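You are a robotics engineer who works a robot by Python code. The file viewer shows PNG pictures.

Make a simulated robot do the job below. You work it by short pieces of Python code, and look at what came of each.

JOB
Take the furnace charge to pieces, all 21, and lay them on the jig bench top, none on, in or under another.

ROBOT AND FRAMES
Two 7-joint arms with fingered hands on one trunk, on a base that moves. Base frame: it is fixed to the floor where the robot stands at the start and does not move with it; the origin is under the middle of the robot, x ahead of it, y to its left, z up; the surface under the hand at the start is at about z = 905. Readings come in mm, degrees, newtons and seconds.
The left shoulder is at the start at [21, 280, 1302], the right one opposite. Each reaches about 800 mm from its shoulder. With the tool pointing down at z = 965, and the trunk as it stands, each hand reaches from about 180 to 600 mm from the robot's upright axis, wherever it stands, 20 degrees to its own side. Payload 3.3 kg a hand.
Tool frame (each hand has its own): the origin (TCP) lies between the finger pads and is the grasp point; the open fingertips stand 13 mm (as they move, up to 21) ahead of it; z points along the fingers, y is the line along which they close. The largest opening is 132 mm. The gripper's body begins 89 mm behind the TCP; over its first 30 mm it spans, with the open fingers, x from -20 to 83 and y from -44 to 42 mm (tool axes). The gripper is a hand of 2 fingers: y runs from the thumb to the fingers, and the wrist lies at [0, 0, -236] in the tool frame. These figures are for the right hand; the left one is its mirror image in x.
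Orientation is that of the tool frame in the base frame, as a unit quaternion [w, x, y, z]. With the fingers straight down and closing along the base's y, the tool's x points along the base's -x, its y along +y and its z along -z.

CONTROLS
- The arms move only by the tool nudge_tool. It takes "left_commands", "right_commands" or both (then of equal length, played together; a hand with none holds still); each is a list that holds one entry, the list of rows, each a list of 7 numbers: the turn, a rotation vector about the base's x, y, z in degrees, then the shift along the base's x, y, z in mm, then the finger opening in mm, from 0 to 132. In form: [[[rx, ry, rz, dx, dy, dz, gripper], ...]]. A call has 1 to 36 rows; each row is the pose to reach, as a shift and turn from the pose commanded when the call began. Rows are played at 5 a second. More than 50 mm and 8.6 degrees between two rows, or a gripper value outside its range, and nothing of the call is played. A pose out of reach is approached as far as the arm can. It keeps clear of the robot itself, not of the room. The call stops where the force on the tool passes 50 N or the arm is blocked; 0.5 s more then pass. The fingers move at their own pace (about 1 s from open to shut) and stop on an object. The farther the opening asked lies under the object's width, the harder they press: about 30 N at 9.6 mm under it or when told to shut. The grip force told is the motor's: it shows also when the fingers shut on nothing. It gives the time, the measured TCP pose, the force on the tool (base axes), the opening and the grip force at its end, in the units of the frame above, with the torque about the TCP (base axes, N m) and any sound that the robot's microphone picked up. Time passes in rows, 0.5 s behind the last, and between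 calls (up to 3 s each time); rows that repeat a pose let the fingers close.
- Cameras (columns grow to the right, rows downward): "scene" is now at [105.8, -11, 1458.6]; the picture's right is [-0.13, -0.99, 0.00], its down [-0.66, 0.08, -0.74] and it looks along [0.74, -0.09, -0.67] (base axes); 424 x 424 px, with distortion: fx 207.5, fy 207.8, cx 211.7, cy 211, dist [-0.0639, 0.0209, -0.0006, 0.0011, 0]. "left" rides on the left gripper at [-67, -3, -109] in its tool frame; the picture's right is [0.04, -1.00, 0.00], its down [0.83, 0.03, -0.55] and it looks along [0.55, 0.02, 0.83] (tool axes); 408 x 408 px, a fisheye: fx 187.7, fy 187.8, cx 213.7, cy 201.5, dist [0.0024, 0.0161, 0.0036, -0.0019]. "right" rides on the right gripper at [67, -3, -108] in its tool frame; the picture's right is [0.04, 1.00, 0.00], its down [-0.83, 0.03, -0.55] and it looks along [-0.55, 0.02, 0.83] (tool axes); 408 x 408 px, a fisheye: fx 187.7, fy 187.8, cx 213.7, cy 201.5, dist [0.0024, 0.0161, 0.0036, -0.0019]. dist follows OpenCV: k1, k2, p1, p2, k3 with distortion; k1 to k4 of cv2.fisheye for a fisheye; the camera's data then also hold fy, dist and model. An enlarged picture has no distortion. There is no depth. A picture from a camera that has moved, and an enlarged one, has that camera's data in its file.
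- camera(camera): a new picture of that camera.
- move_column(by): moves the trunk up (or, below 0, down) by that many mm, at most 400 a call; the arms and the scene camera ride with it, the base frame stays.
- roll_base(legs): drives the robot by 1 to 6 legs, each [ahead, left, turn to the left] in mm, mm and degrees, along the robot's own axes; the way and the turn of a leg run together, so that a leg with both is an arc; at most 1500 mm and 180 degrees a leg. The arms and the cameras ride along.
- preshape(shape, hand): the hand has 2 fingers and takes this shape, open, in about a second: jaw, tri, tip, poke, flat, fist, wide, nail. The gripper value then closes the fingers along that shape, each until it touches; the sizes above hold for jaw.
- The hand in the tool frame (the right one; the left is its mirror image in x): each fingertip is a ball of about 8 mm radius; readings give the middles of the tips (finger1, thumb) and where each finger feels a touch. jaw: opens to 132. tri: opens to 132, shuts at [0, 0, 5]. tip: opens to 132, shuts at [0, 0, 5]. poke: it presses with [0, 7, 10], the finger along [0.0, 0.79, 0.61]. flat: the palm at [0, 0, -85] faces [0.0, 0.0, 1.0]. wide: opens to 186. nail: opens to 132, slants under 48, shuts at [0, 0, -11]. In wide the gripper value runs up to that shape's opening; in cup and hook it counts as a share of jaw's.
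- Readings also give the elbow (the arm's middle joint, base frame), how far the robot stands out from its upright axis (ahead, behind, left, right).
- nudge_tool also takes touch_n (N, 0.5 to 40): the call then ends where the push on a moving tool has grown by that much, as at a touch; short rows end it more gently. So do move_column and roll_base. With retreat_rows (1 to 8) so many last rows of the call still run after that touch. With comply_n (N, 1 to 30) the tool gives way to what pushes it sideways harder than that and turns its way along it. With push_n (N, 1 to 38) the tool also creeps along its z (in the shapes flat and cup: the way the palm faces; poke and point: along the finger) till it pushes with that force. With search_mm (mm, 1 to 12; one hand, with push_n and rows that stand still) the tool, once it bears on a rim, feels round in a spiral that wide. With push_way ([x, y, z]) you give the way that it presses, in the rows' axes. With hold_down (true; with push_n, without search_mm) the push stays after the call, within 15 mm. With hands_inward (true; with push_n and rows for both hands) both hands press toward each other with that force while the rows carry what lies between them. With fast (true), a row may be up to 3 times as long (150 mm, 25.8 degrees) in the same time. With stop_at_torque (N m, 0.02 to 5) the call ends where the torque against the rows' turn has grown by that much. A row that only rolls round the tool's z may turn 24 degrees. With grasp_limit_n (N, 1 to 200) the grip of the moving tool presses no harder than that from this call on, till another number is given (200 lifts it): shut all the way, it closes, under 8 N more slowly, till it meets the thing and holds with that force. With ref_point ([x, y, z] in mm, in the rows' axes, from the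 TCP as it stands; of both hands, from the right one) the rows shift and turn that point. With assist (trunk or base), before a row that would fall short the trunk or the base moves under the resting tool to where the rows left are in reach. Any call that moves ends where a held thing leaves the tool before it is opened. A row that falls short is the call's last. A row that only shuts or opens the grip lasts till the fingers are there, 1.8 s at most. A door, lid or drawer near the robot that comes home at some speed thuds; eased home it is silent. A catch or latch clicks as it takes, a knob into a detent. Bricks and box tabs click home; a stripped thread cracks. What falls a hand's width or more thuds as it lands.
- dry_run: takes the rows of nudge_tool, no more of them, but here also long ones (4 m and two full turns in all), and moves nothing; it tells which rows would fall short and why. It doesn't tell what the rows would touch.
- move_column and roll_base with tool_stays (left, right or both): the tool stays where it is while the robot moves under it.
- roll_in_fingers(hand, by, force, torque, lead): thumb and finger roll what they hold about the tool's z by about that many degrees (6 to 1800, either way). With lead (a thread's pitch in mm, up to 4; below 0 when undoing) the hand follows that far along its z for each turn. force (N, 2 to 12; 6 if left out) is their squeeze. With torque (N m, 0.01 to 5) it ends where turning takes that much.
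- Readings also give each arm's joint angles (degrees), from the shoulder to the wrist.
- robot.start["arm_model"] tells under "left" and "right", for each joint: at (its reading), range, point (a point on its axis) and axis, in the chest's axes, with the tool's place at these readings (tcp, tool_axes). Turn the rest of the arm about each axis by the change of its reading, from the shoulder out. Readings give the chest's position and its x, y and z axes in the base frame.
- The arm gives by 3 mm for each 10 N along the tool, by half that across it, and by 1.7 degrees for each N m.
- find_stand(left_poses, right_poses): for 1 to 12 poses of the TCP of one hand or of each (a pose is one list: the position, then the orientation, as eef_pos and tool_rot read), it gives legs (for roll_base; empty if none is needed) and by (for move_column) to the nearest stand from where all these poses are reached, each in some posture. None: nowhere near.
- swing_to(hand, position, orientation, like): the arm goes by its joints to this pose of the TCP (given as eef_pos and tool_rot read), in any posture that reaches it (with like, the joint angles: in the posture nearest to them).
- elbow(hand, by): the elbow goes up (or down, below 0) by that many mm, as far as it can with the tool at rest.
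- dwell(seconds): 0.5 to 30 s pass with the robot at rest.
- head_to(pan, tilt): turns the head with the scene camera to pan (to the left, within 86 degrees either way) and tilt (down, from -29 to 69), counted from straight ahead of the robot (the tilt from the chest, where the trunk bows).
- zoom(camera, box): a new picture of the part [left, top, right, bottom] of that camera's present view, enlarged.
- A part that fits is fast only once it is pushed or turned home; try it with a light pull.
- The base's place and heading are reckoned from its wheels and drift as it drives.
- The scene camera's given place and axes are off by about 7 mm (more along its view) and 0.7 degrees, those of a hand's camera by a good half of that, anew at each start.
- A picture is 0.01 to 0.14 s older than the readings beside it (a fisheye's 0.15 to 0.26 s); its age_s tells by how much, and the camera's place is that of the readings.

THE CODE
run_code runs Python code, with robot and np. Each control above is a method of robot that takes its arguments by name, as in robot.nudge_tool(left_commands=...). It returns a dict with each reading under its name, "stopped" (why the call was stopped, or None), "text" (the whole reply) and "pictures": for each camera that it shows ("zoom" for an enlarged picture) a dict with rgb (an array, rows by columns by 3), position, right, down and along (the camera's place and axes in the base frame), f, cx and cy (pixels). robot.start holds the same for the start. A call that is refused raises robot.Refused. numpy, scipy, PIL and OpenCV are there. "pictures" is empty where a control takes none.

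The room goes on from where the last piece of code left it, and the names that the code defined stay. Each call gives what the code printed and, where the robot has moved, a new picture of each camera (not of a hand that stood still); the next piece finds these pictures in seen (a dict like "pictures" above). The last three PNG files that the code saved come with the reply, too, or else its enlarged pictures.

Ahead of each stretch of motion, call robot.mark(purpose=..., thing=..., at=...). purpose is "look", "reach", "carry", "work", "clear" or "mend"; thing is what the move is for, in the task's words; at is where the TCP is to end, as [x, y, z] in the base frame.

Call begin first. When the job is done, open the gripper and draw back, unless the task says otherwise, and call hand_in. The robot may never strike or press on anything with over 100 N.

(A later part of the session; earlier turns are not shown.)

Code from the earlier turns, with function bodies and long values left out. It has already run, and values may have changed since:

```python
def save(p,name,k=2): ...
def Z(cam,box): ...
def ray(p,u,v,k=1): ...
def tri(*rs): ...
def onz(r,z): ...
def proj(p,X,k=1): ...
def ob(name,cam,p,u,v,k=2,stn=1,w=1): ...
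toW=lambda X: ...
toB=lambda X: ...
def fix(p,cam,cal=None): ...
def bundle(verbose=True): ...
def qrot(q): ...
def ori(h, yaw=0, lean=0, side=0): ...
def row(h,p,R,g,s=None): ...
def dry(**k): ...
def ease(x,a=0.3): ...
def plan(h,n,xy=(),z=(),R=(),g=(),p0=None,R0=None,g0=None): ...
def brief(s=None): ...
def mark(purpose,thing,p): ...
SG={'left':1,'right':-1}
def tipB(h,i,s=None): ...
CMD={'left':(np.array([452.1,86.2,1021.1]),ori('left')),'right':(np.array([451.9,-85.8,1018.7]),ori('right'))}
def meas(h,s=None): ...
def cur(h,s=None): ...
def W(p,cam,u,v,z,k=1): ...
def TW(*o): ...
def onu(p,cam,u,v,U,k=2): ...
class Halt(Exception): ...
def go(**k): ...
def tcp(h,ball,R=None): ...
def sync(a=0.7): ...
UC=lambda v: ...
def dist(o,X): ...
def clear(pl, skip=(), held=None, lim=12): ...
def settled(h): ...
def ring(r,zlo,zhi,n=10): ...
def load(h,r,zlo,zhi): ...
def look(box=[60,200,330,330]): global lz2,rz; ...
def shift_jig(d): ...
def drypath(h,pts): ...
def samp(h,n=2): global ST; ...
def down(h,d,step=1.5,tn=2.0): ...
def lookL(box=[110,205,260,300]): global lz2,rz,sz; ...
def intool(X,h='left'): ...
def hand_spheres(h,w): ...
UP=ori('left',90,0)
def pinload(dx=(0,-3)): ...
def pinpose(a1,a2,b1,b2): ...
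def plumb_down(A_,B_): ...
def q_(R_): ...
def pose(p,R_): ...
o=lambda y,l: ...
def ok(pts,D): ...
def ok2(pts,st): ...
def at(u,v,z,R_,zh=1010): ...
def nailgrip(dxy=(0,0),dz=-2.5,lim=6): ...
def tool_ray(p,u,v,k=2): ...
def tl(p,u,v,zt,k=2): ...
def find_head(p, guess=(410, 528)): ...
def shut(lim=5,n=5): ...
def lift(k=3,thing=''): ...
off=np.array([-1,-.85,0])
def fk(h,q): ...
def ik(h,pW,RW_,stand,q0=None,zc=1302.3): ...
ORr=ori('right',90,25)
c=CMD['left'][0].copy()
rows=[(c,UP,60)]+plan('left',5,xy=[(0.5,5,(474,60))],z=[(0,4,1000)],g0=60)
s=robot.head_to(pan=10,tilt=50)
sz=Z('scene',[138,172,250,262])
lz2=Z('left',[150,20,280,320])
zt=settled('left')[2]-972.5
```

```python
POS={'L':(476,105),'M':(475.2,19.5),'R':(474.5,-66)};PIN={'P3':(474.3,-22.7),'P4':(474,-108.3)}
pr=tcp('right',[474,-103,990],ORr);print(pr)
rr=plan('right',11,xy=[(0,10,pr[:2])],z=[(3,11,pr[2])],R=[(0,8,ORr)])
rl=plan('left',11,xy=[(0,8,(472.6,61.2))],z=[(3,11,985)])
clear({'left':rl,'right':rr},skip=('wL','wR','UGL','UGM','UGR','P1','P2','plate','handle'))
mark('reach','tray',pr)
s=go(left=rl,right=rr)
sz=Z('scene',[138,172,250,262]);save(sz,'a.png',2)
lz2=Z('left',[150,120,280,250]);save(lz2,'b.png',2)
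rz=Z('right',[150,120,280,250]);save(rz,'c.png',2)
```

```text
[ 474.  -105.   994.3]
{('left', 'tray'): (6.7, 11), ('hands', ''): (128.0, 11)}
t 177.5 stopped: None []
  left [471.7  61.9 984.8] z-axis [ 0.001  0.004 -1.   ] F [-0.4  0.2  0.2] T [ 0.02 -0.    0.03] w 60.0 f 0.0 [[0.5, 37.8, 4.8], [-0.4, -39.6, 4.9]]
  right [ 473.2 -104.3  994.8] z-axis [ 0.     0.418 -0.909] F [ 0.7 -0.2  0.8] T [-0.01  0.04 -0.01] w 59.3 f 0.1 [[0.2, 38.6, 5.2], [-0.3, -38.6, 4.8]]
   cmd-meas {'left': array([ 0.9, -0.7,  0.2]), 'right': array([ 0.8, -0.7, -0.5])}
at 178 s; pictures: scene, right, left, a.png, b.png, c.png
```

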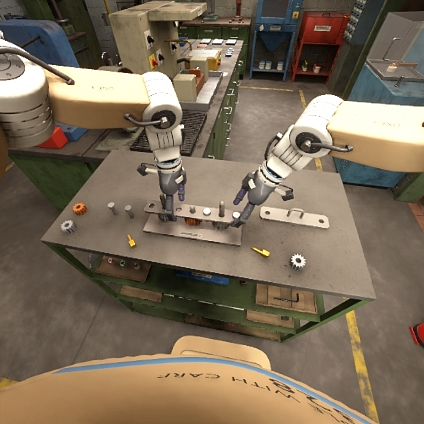

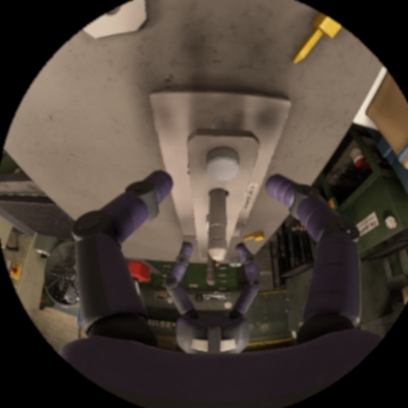

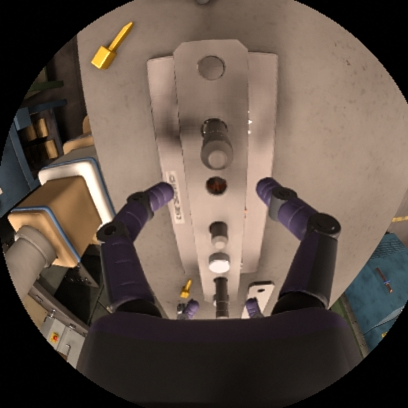

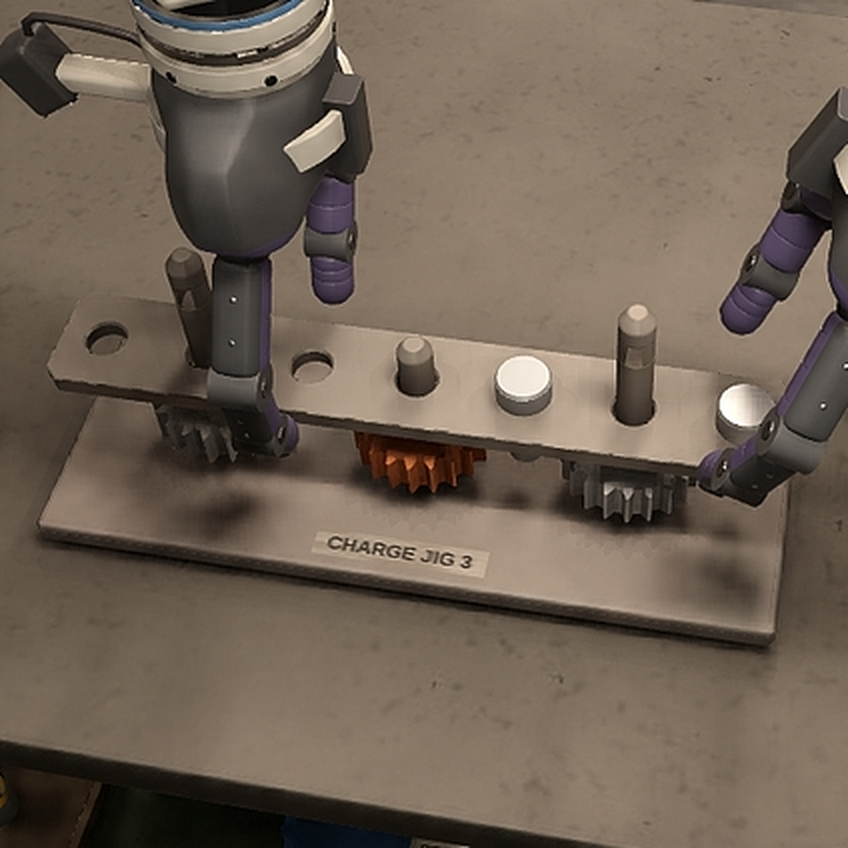

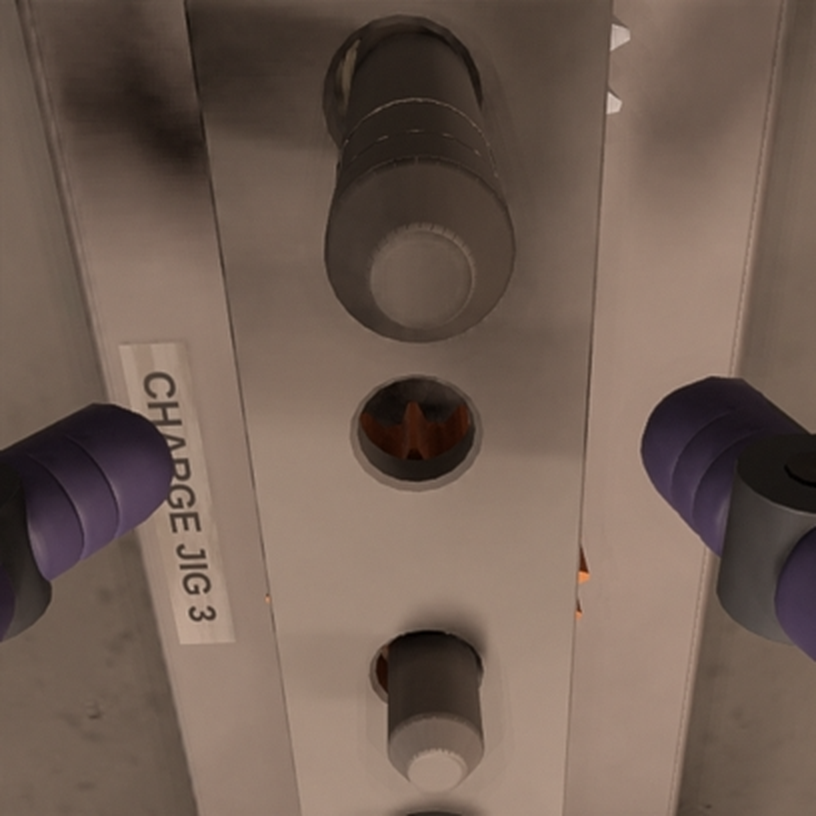

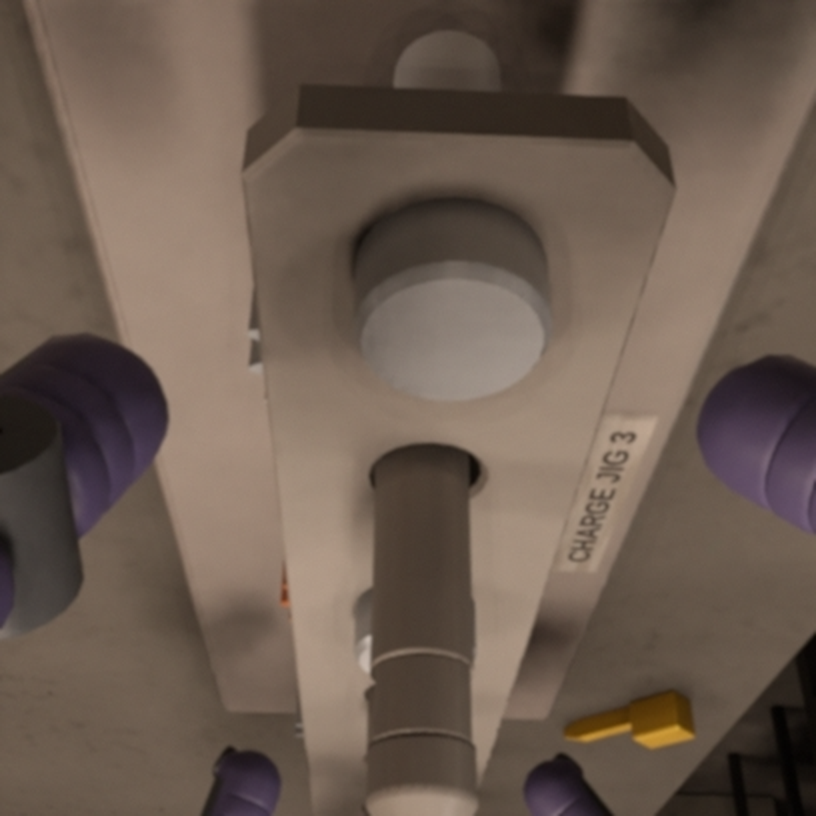

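```python
sr=settled('right');sl=settled('left');Rm=meas('right')[1]
br=sr+Rm.apply([0,0,4.9]);print('right ball',br)
print('P4',W(rz,'right',453,338,983,2),'corners',W(rz,'right',243,177,972.5,2),W(rz,'right',675,185,972.5,2),'end',W(rz,'right',297,127,972.5,2),W(rz,'right',632,139,972.5,2))
print('tips',W(rz,'right',168,408,br[2],2),W(rz,'right',698,428,br[2],2))
print('holeR',W(rz,'right',428,475,972.5,2))
print('end thickness',[W(rz,'right',465,92,z,2) for z in (965,966,967)],W(rz,'right',465,133,972.5,2))
zt=sl[2]-972.5
print('left',sl,tl(lz2,416,432,zt)-off,(tl(lz2,243,432,zt)+tl(lz2,586,432,zt))/2-off)
```

```text
right ball [ 473.3 -103.   990.4]
P4 [ 472.2 -109.7  983. ] corners [ 494.9 -121.9  972.5] [ 449.7 -122.6  972.5] end [ 488.9 -128.4  972.5] [ 455.5 -128.2  972.5]
tips [ 503.  -105.6  990.4] [ 444.7 -104.4  990.4]
holeR [472.4 -67.  972.5]
end thickness [array([ 472. , -127.5,  965. ]), array([ 472. , -128.2,  966. ]), array([ 472.1, -129. ,  967. ])] [ 472.2 -128.3  972.5]
left [472.7  63.1 986.3] [ 1.4 -0.9 13.8] [ 1.4 -0.7 13.8]
at 178 s; pictures: none, as the robot has not moved
```

```python
pl_=np.array([473.3,60.2,952.]);pr_=CMD['right'][0]+[-1.4,0.3,-43]
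rl=plan('left',9,xy=[(0,3,pl_[:2])],z=[(0,5,pl_[2])],g=[(4,6.5,28),(6.5,9,20)])
rr=plan('right',9,xy=[(0,3,pr_[:2])],z=[(0,5,pr_[2])],g=[(4,6.5,30),(6.5,9,22)])
mark('reach','tray',pl_)
s=go(left=rl,right=rr,grasp_limit_n=15)
sz=Z('scene',[138,172,250,262]);save(sz,'a.png',2)
lz2=Z('left',[150,120,280,250]);save(lz2,'b.png',2)
rz=Z('right',[150,120,280,250]);save(rz,'c.png',2)
```

```text
t 181.1 stopped: None []
  left [475.2  61.1 951. ] z-axis [ 0.001  0.004 -1.   ] F [ 2.8  0.6 -0.2] T [-0.02  0.04 -0.01] w 19.2 f 5.0 [[0.2, 12.7, 4.4], [0.4, -18.0, 3.6]]
  right [ 473.9 -104.8  951.2] z-axis [-0.002  0.417 -0.909] F [ 0.7 -1.5  0.4] T [0.03 0.01 0.  ] w 22.9 f 0.0 [[-0.8, 19.9, 5.8], [-0.1, -20.9, 4.8]]
   ['left_mean force: [1.31, -0.21, -0.47]', 'left_touch: [[-0.3, 24.8, -14.6], [0.2, -21.2, -15.0]]', 'right_mean force: [0.77, -0.26, -0.13]', 'right_touch: [-, [0.4, -22.2, -15.3]]']
   cmd-meas {'left': array([-1.9, -0.9,  1. ]), 'right': array([-1.3,  0.1,  0.1])}
at 181 s; pictures: scene, right, left, a.png, b.png, c.png
```

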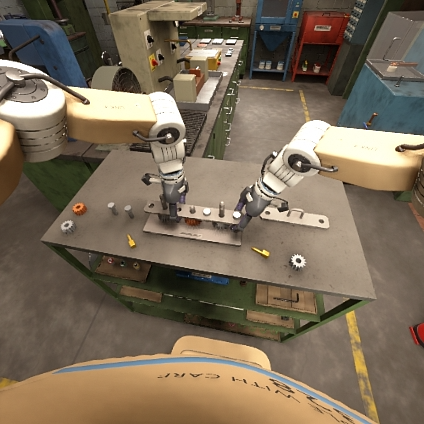

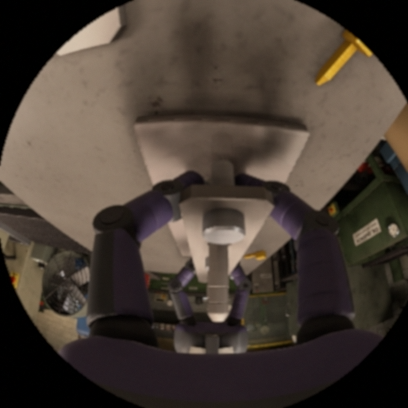

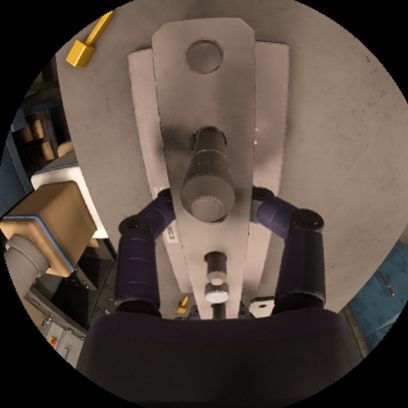

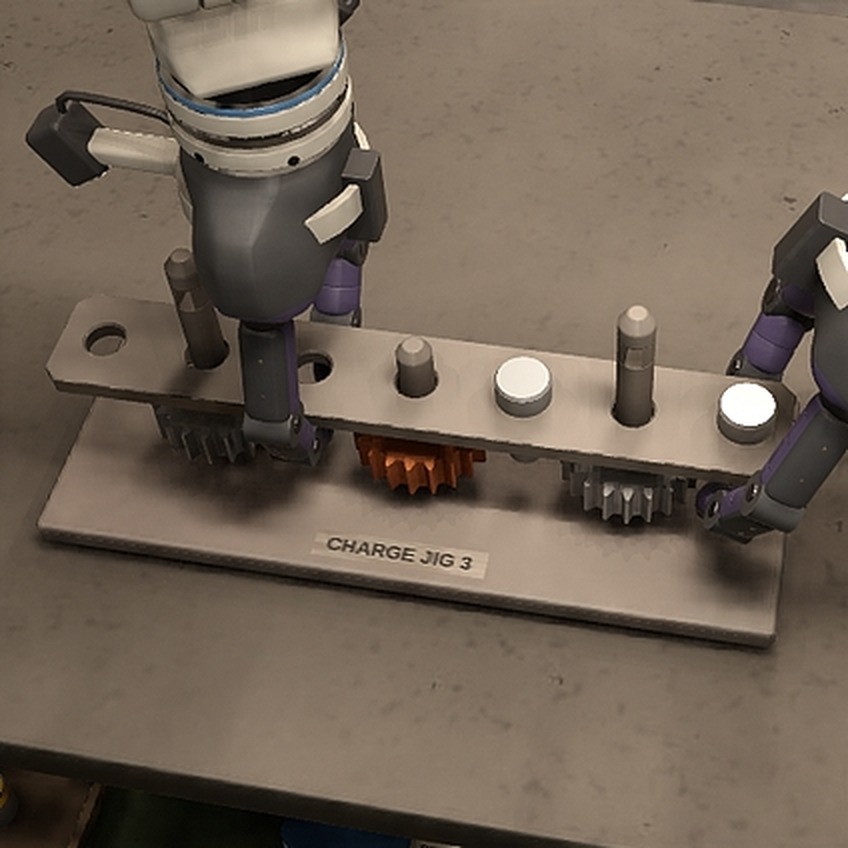

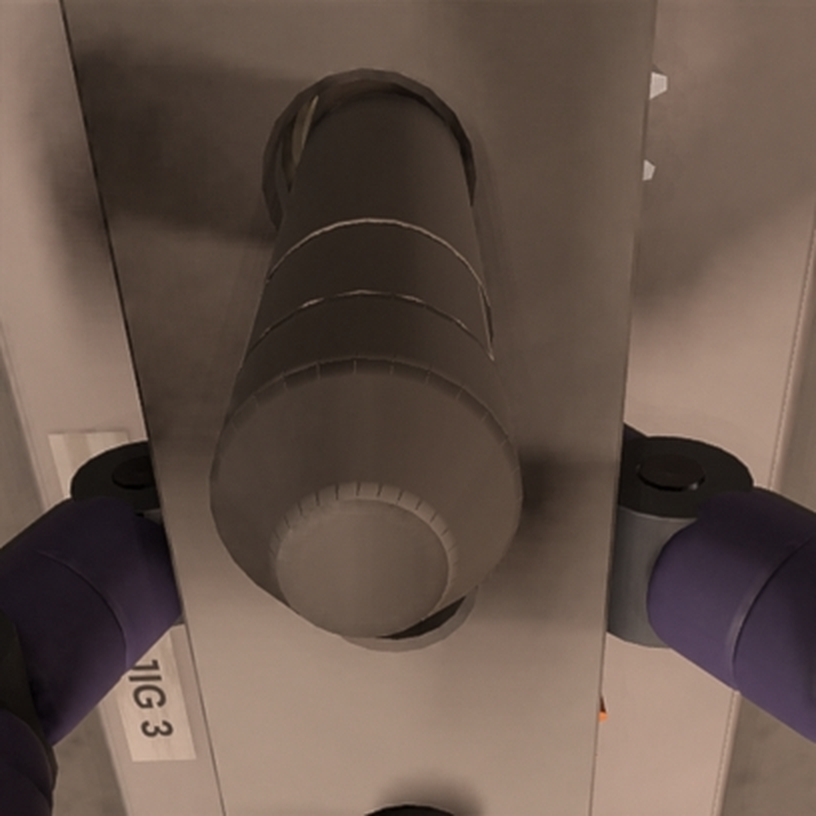

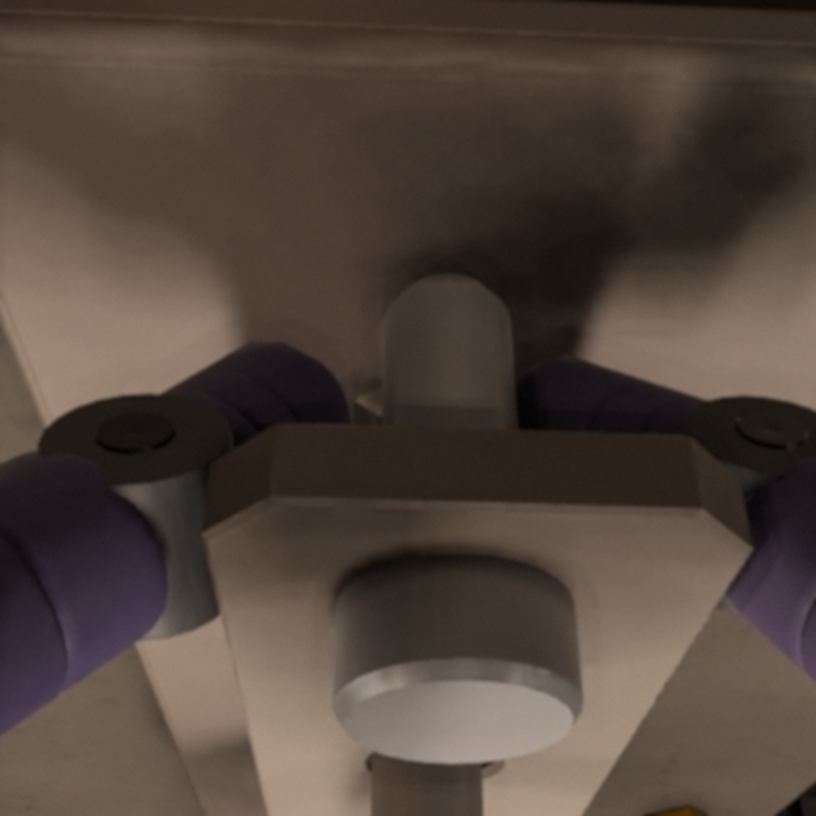

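```python
cl=CMD['left'][0].copy();cr=CMD['right'][0].copy()
ds=(2,5,9,14,19,22,22,22)
mark('carry','tray',cl+[0,0,22])
s=go(left=[(cl+[-0.5,0,d],UP,20) for d in ds],right=[(cr+[0,0,d],ORr,22) for d in ds])
def look3():
    global sz,lz2,rz
    sz=Z('scene',SB);save(sz,'a.png',2)
    lz2=Z('left',[110,60,320,270]);save(lz2,'b.png',2)
    rz=Z('right',[130,100,300,270]);save(rz,'c.png',2)
SB=[138,172,250,262];look3()
```

```text
t 183.2 stopped: None []
  left [474.2  61.3 970.8] z-axis [-0.004 -0.005 -1.   ] F [ 1.8 -0.4 -7.4] T [-0.   -0.05  0.01] w 20.0 f 0.6 [[-0.7, 17.0, 6.2], [-0.2, -21.8, 6.1]]
  right [ 474.9 -104.9  972.8] z-axis [-0.     0.416 -0.909] F [ 3.4 -0.3 -4.8] T [-0.01  0.03  0.01] w 23.0 f 0.0 [[-0.5, 20.1, 4.1], [-0.1, -20.9, 4.8]]
   ['left_mean force: [1.23, -0.43, -5.93]', 'left_touch: [[-0.5, 24.1, -8.5], [0.5, -21.9, -7.4]]', 'right_mean force: [2.26, -0.81, -3.55]', 'right_touch: [[-2.2, 25.5, -9.1], [-1.6, -21.5, -8.3]]']
   cmd-meas {'left': array([-1.4, -1.1,  3.2]), 'right': array([-2.3,  0.2,  0.5])}
at 183 s; pictures: scene, right, left, a.png, b.png, c.png
```

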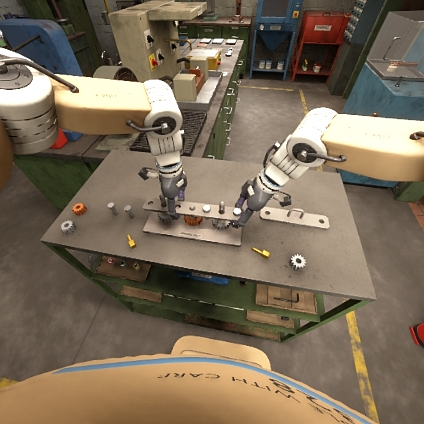

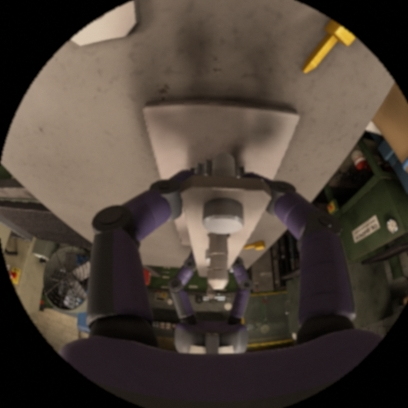

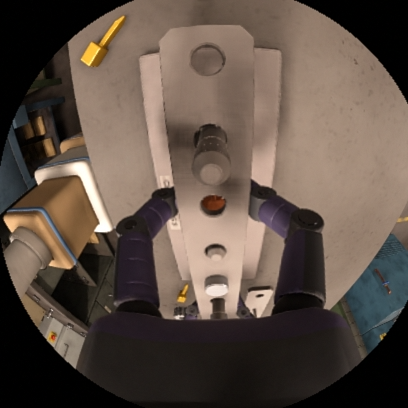

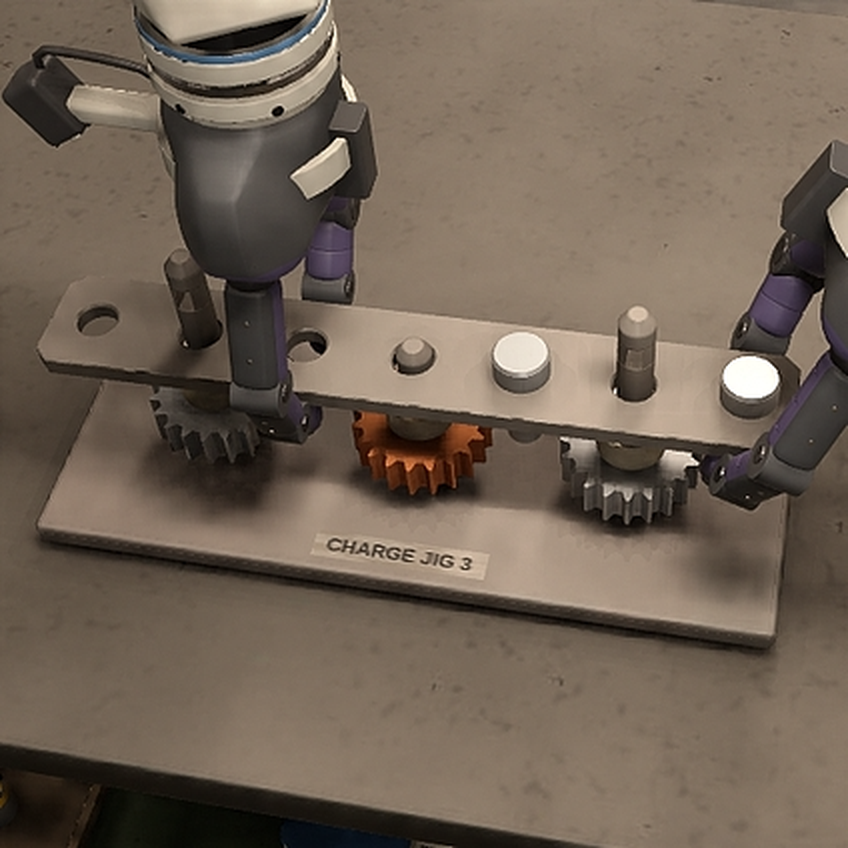

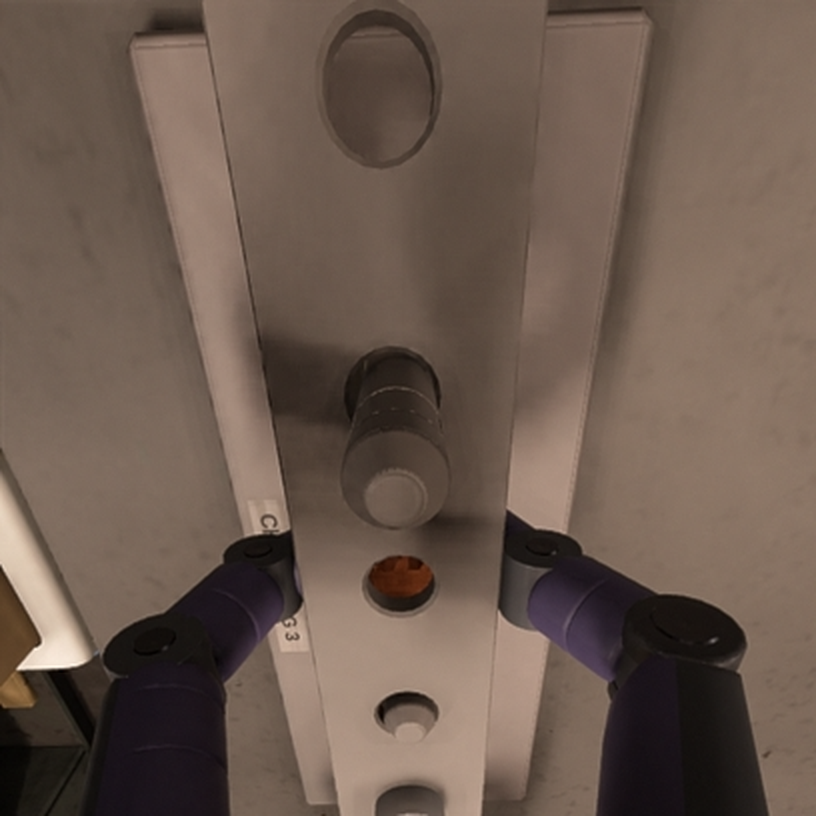

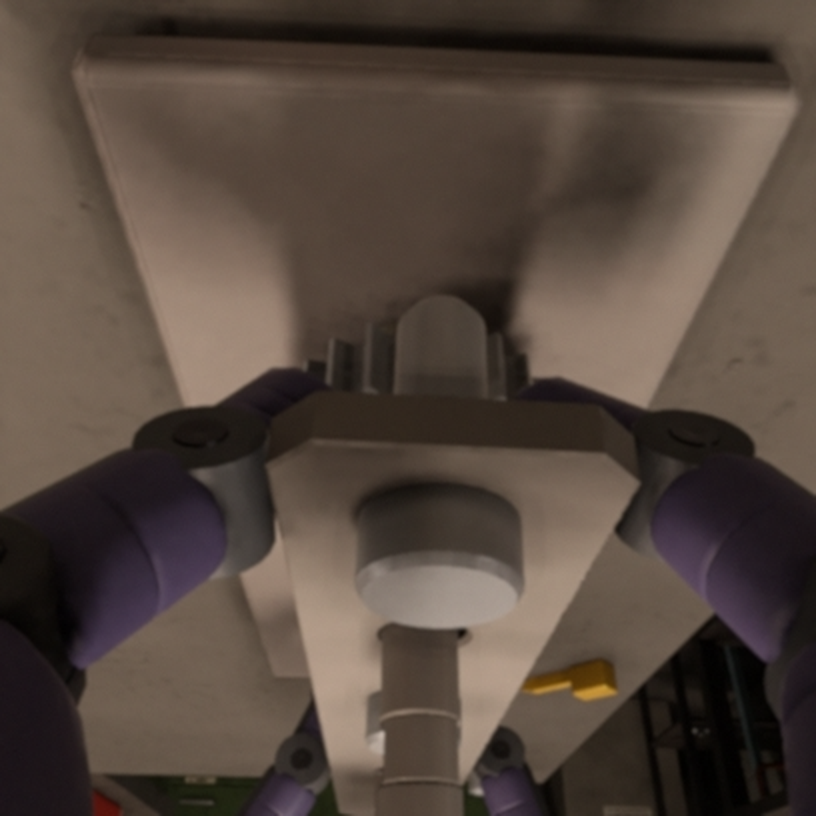

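```python
cl=CMD['left'][0].copy();cr=CMD['right'][0].copy()
rl=plan('left',12,xy=[(0,2,cl[:2]+[1.3,0])],z=[(0,12,cl[2]+60)])
rr=plan('right',12,xy=[(0,2,cr[:2]+[1.8,0])],z=[(0,12,cr[2]+58.5)])
mark('carry','tray',rl[-1][0])
s=go(left=rl,right=rr,touch_n=7)
SB=[130,150,256,262];look3()
```

```text
t 187.1 stopped: None []
  left [ 474.1   61.3 1033.8] z-axis [ 0.    -0.003 -1.   ] F [-0.1 -0.  -6.4] T [ 0.01 -0.07  0.02] w 19.9 f 0.8 [[-0.4, 20.6, 5.3], [-0.2, -21.8, 6.1]]
  right [ 475.  -104.5 1030.8] z-axis [ 0.     0.418 -0.909] F [ 0.2 -0.3 -3.7] T [0.02 0.02 0.03] w 22.5 f 0.1 [[-0.6, 18.8, 5.0], [0.5, -19.1, 4.4]]
   ['left_touch: [[0.5, 24.4, -6.8], [0.0, -21.0, -3.7]]', 'right_touch: [[-2.2, 26.6, -10.9], [-0.8, -19.0, -9.0]]']
   cmd-meas {'left': array([-0. , -1.1,  0.2]), 'right': array([-0.6, -0.2,  1. ])}
at 187 s; pictures: scene, right, left, a.png, b.png, c.png
```

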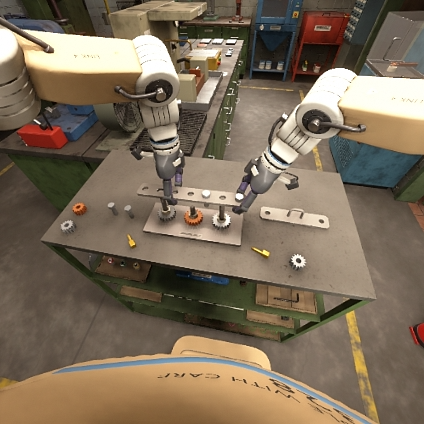

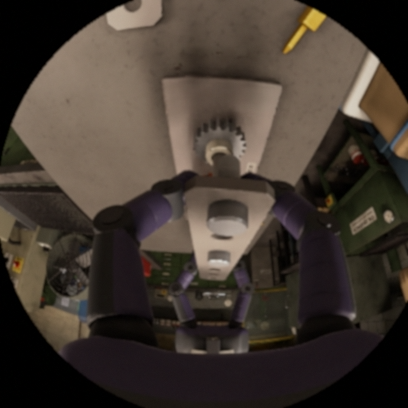

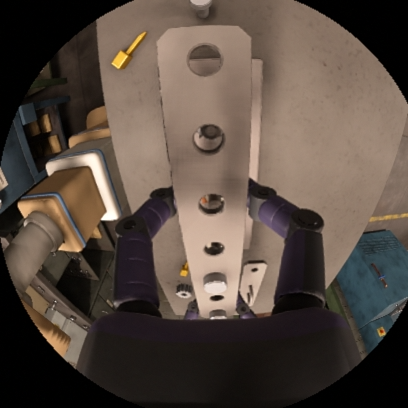

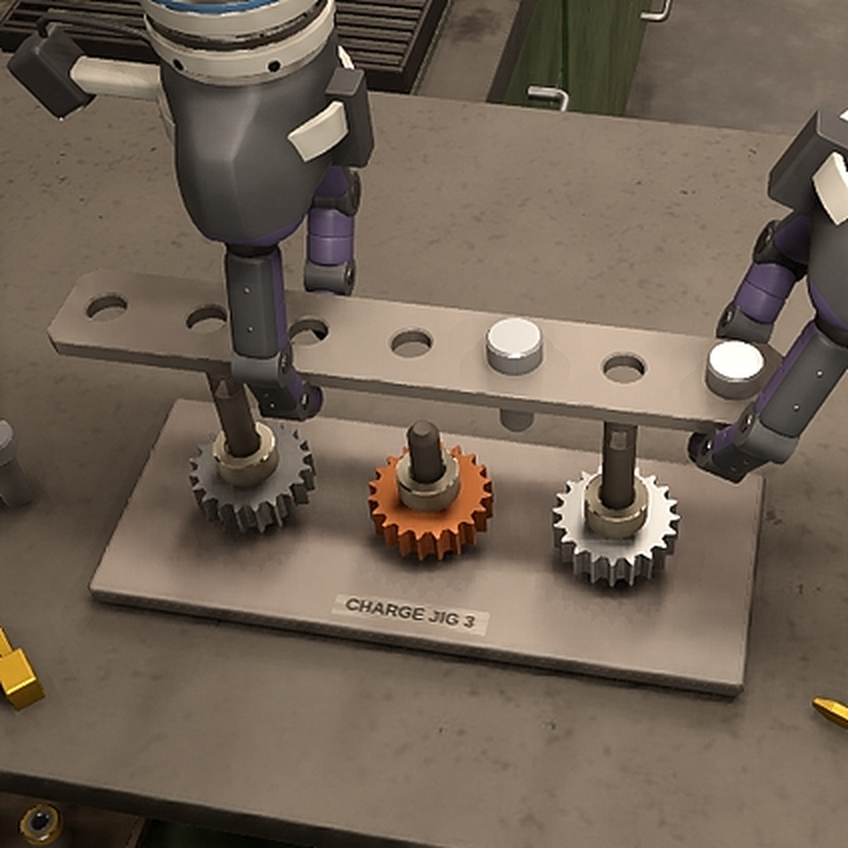

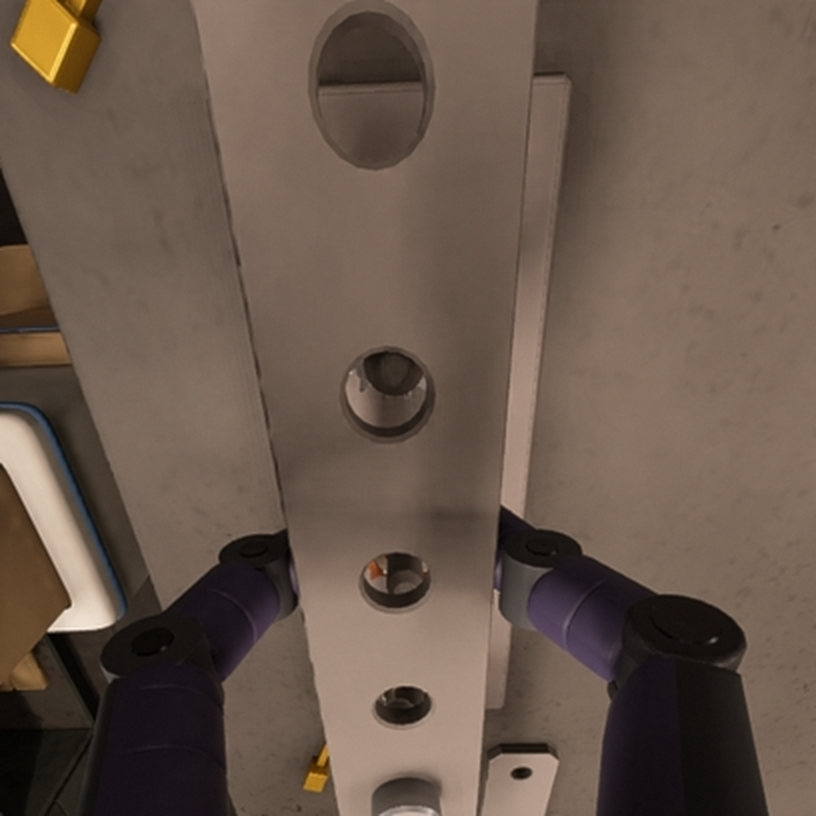

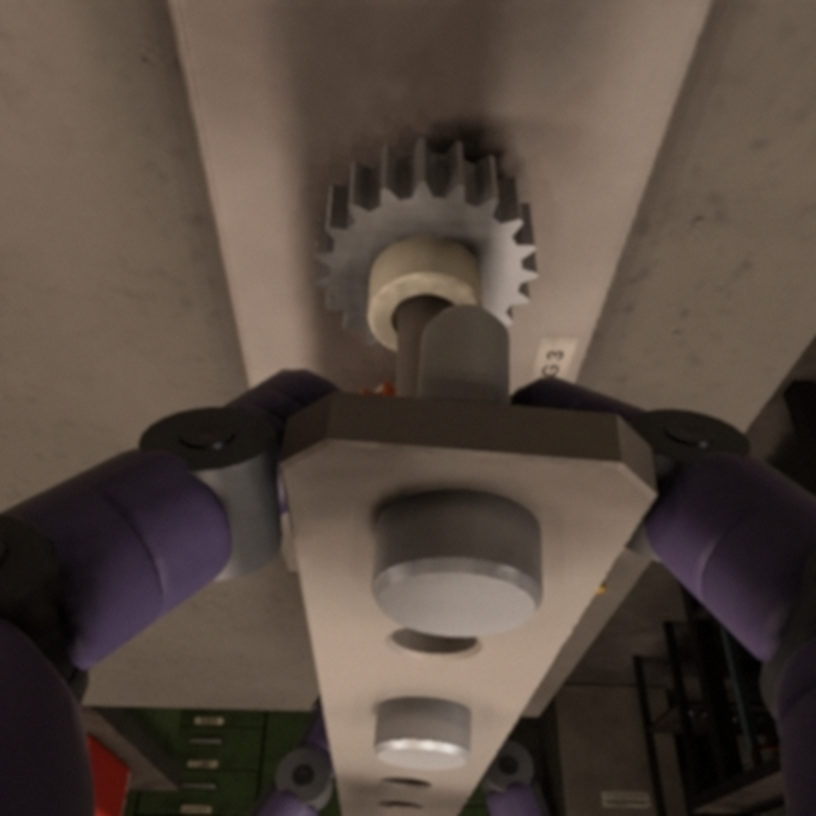

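```python
cl=CMD['left'][0].copy();cr=CMD['right'][0].copy()
d=np.array([-104.5,-11])
rl=plan('left',16,xy=[(0,10,cl[:2]+d)],z=[(5,16,934)])
rr=plan('right',16,xy=[(0,10,cr[:2]+d)],z=[(5,16,934+cr[2]-cl[2]+1.5)])
SK=('wL','wR','UGL','UGM','UGR','P1','P2','P3','P4','tray','plate','handle')
clear({'left':rl,'right':rr},skip=SK,lim=20)
for a,b in zip(rl,rr): print(a[0],b[0])
mark('carry','tray',rl[-1][0])
s=go(left=rl,right=rr)
SB=[125,180,265,290];look3()
```

```text
{('left', 'bench'): (15.2, 16), ('left', 'base'): (18.6, 16), ('right', 'bench'): (14.9, 16), ('right', 'base'): (17.2, 16), ('hands', ''): (127.2, 1)}
[ 471.6   59.9 1034. ] [ 471.9 -104.9 1031.8]
[ 464.1   59.2 1034. ] [ 464.4 -105.7 1031.8]
[ 451.7   57.8 1034. ] [ 452.  -107.  1031.8]
[ 436.8   56.3 1034. ] [ 437.1 -108.6 1031.8]
[ 421.9   54.7 1034. ] [ 422.2 -110.2 1031.8]
[ 406.9   53.1 1032. ] [ 407.2 -111.8 1029.8]
[ 392.    51.6 1026.1] [ 392.3 -113.3 1024. ]
[ 379.6   50.2 1016.3] [ 379.9 -114.6 1014.3]
[ 372.1   49.5 1003.5] [ 372.4 -115.4 1001.7]
[369.6  49.2 990.5] [ 369.9 -115.7  988.9]
[369.6  49.2 977.5] [ 369.9 -115.7  976.1]
[369.6  49.2 964.5] [ 369.9 -115.7  963.3]
[369.6  49.2 951.7] [ 369.9 -115.7  950.7]
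[369.6  49.2 941.9] [ 369.9 -115.7  941. ]
[369.6  49.2 936. ] [ 369.9 -115.7  935.2]
[369.6  49.2 934. ] [ 369.9 -115.7  933.3]
t 190.7 stopped: None []
  left [367.3  51.  933.3] z-axis [-0.002 -0.003 -1.   ] F [ 0.6 -0.  -6.4] T [-0.02 -0.01 -0.02] w 20.0 f 0.9 [[-0.4, 20.6, 5.3], [-0.2, -21.8, 6.1]]
  right [ 370.7 -114.   934.1] z-axis [-0.001  0.416 -0.909] F [ 0.   0.3 -2.8] T [-0.01  0.01 -0.01] w 22.6 f 0.0 [[-0.6, 18.8, 5.0], [0.9, -19.9, 5.6]]
   ['left_touch: [[-0.1, 26.5, -7.9], [-0.4, -20.3, -3.0]]', 'right_touch: [[-1.2, 27.0, -11.0], [-0.9, -17.0, -7.4]]']
   cmd-meas {'left': array([ 2.3, -1.8,  0.7]), 'right': array([-0.8, -1.7, -0.8])}
at 191 s; pictures: scene, right, left, a.png, b.png, c.png
```

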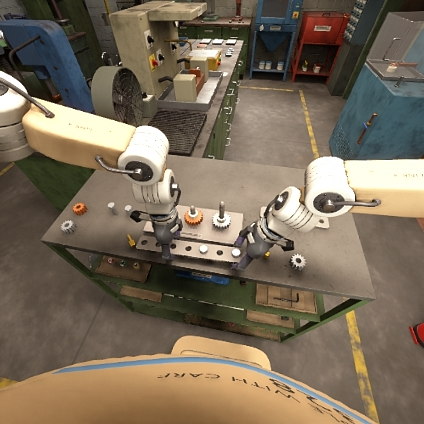

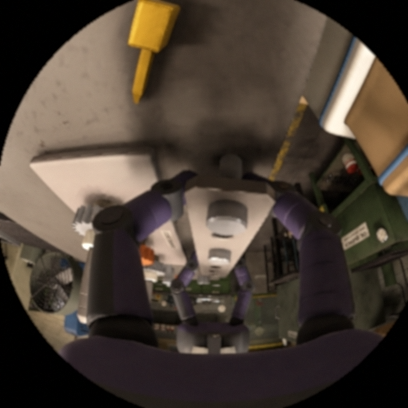

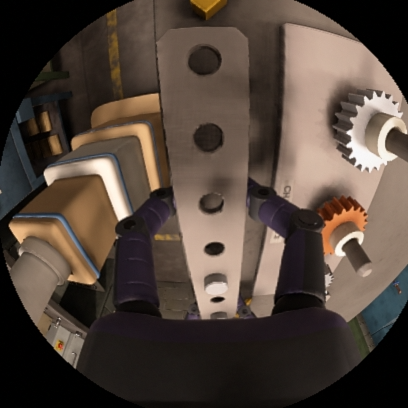

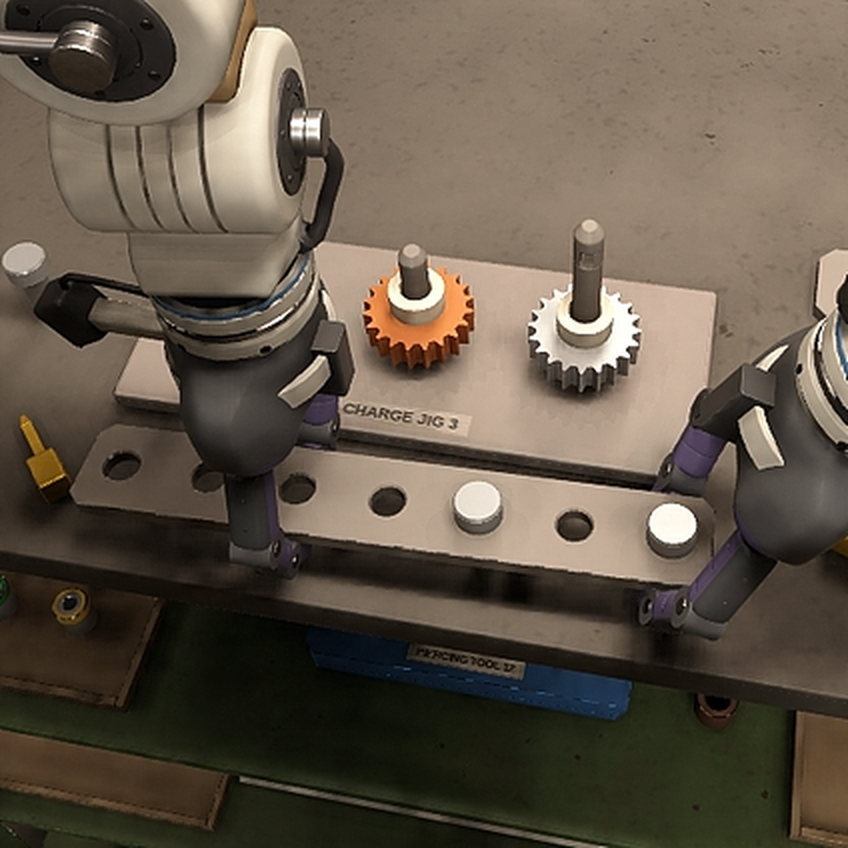

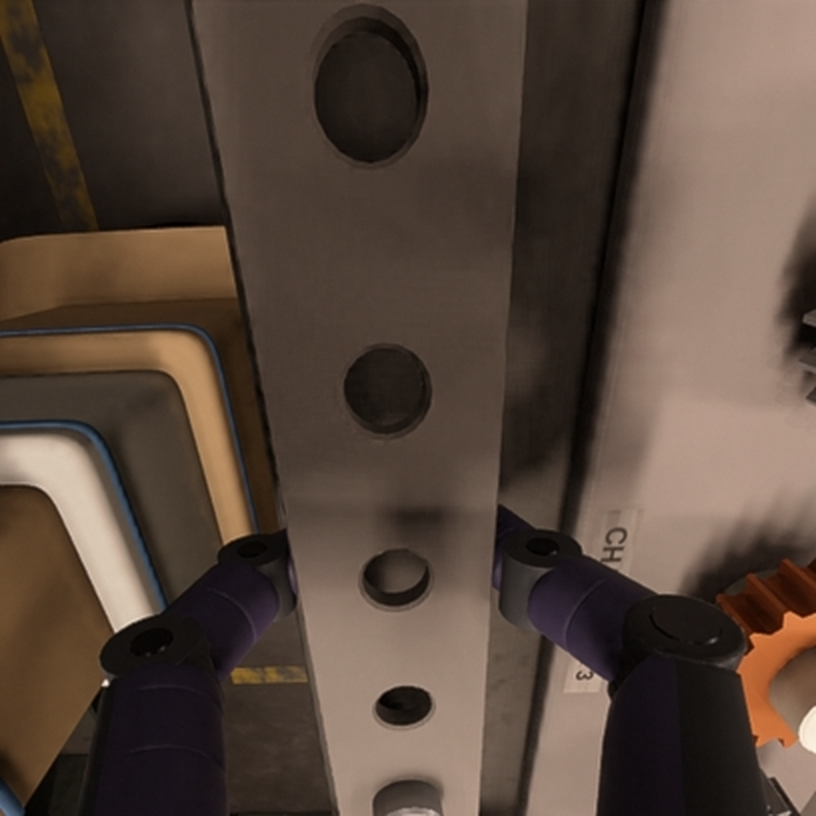

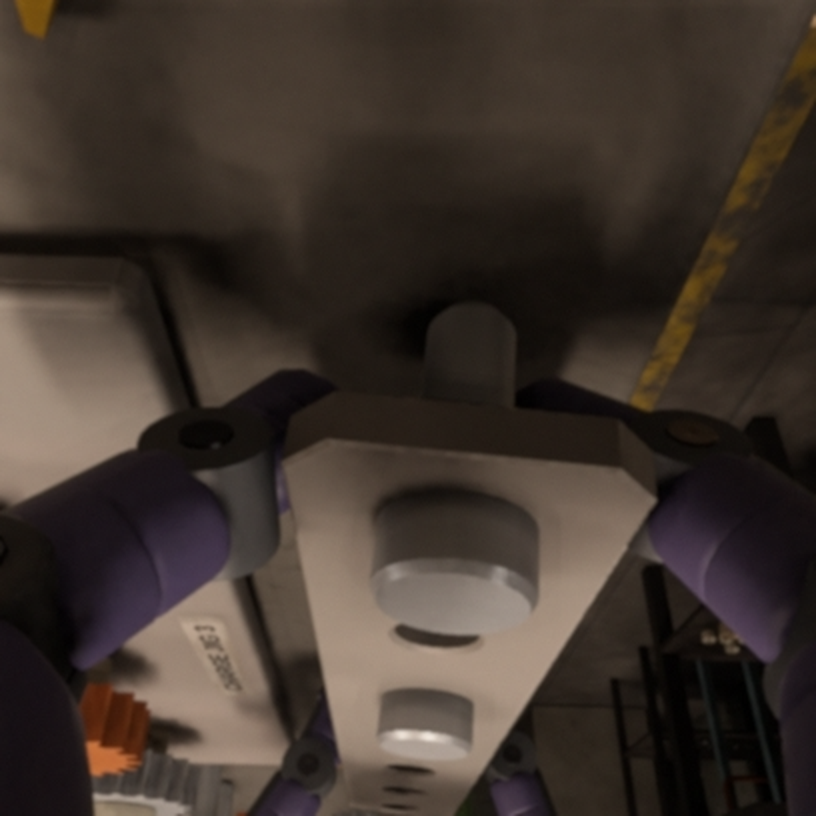

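```python
cl=CMD['left'][0].copy();cr=CMD['right'][0].copy()
rl=plan('left',13,xy=[(0,2,cl[:2]+[2.5,0])],z=[(0,5,921.7)],g=[(5,12,43),(12,13,46)])
rr=plan('right',13,xy=[(0,2,cr[:2]+[1.5,0])],z=[(0,5,921.5)],g=[(5,12,43),(12,13,46)])
mark('carry','tray',rl[-1][0])
s=go(left=rl,right=rr)
look3()
```

```text
t 194.4 stopped: None []
  left [371.   50.9 920.2] z-axis [-0.002 -0.003 -1.   ] F [0.2 0.7 0.4] T [-0.02 -0.01 -0.01] w 45.7 f 0.0 [[0.2, 30.5, 5.7], [-0.1, -30.1, 5.0]]
  right [ 371.1 -115.   921.9] z-axis [ 0.     0.418 -0.909] F [-0.7 -1.1  0.2] T [-0.    0.01 -0.01] w 46.4 f 0.1 [[0.2, 31.0, 4.9], [-0.1, -30.6, 3.5]]
   ['left_mean force: [0.14, 0.22, 0.16]', 'right_mean force: [-0.14, -0.04, -0.78]']
   cmd-meas {'left': array([ 1.1, -1.7,  1.5]), 'right': array([ 0.3, -0.7, -0.4])}
at 194 s; pictures: scene, right, left, a.png, b.png, c.png
```

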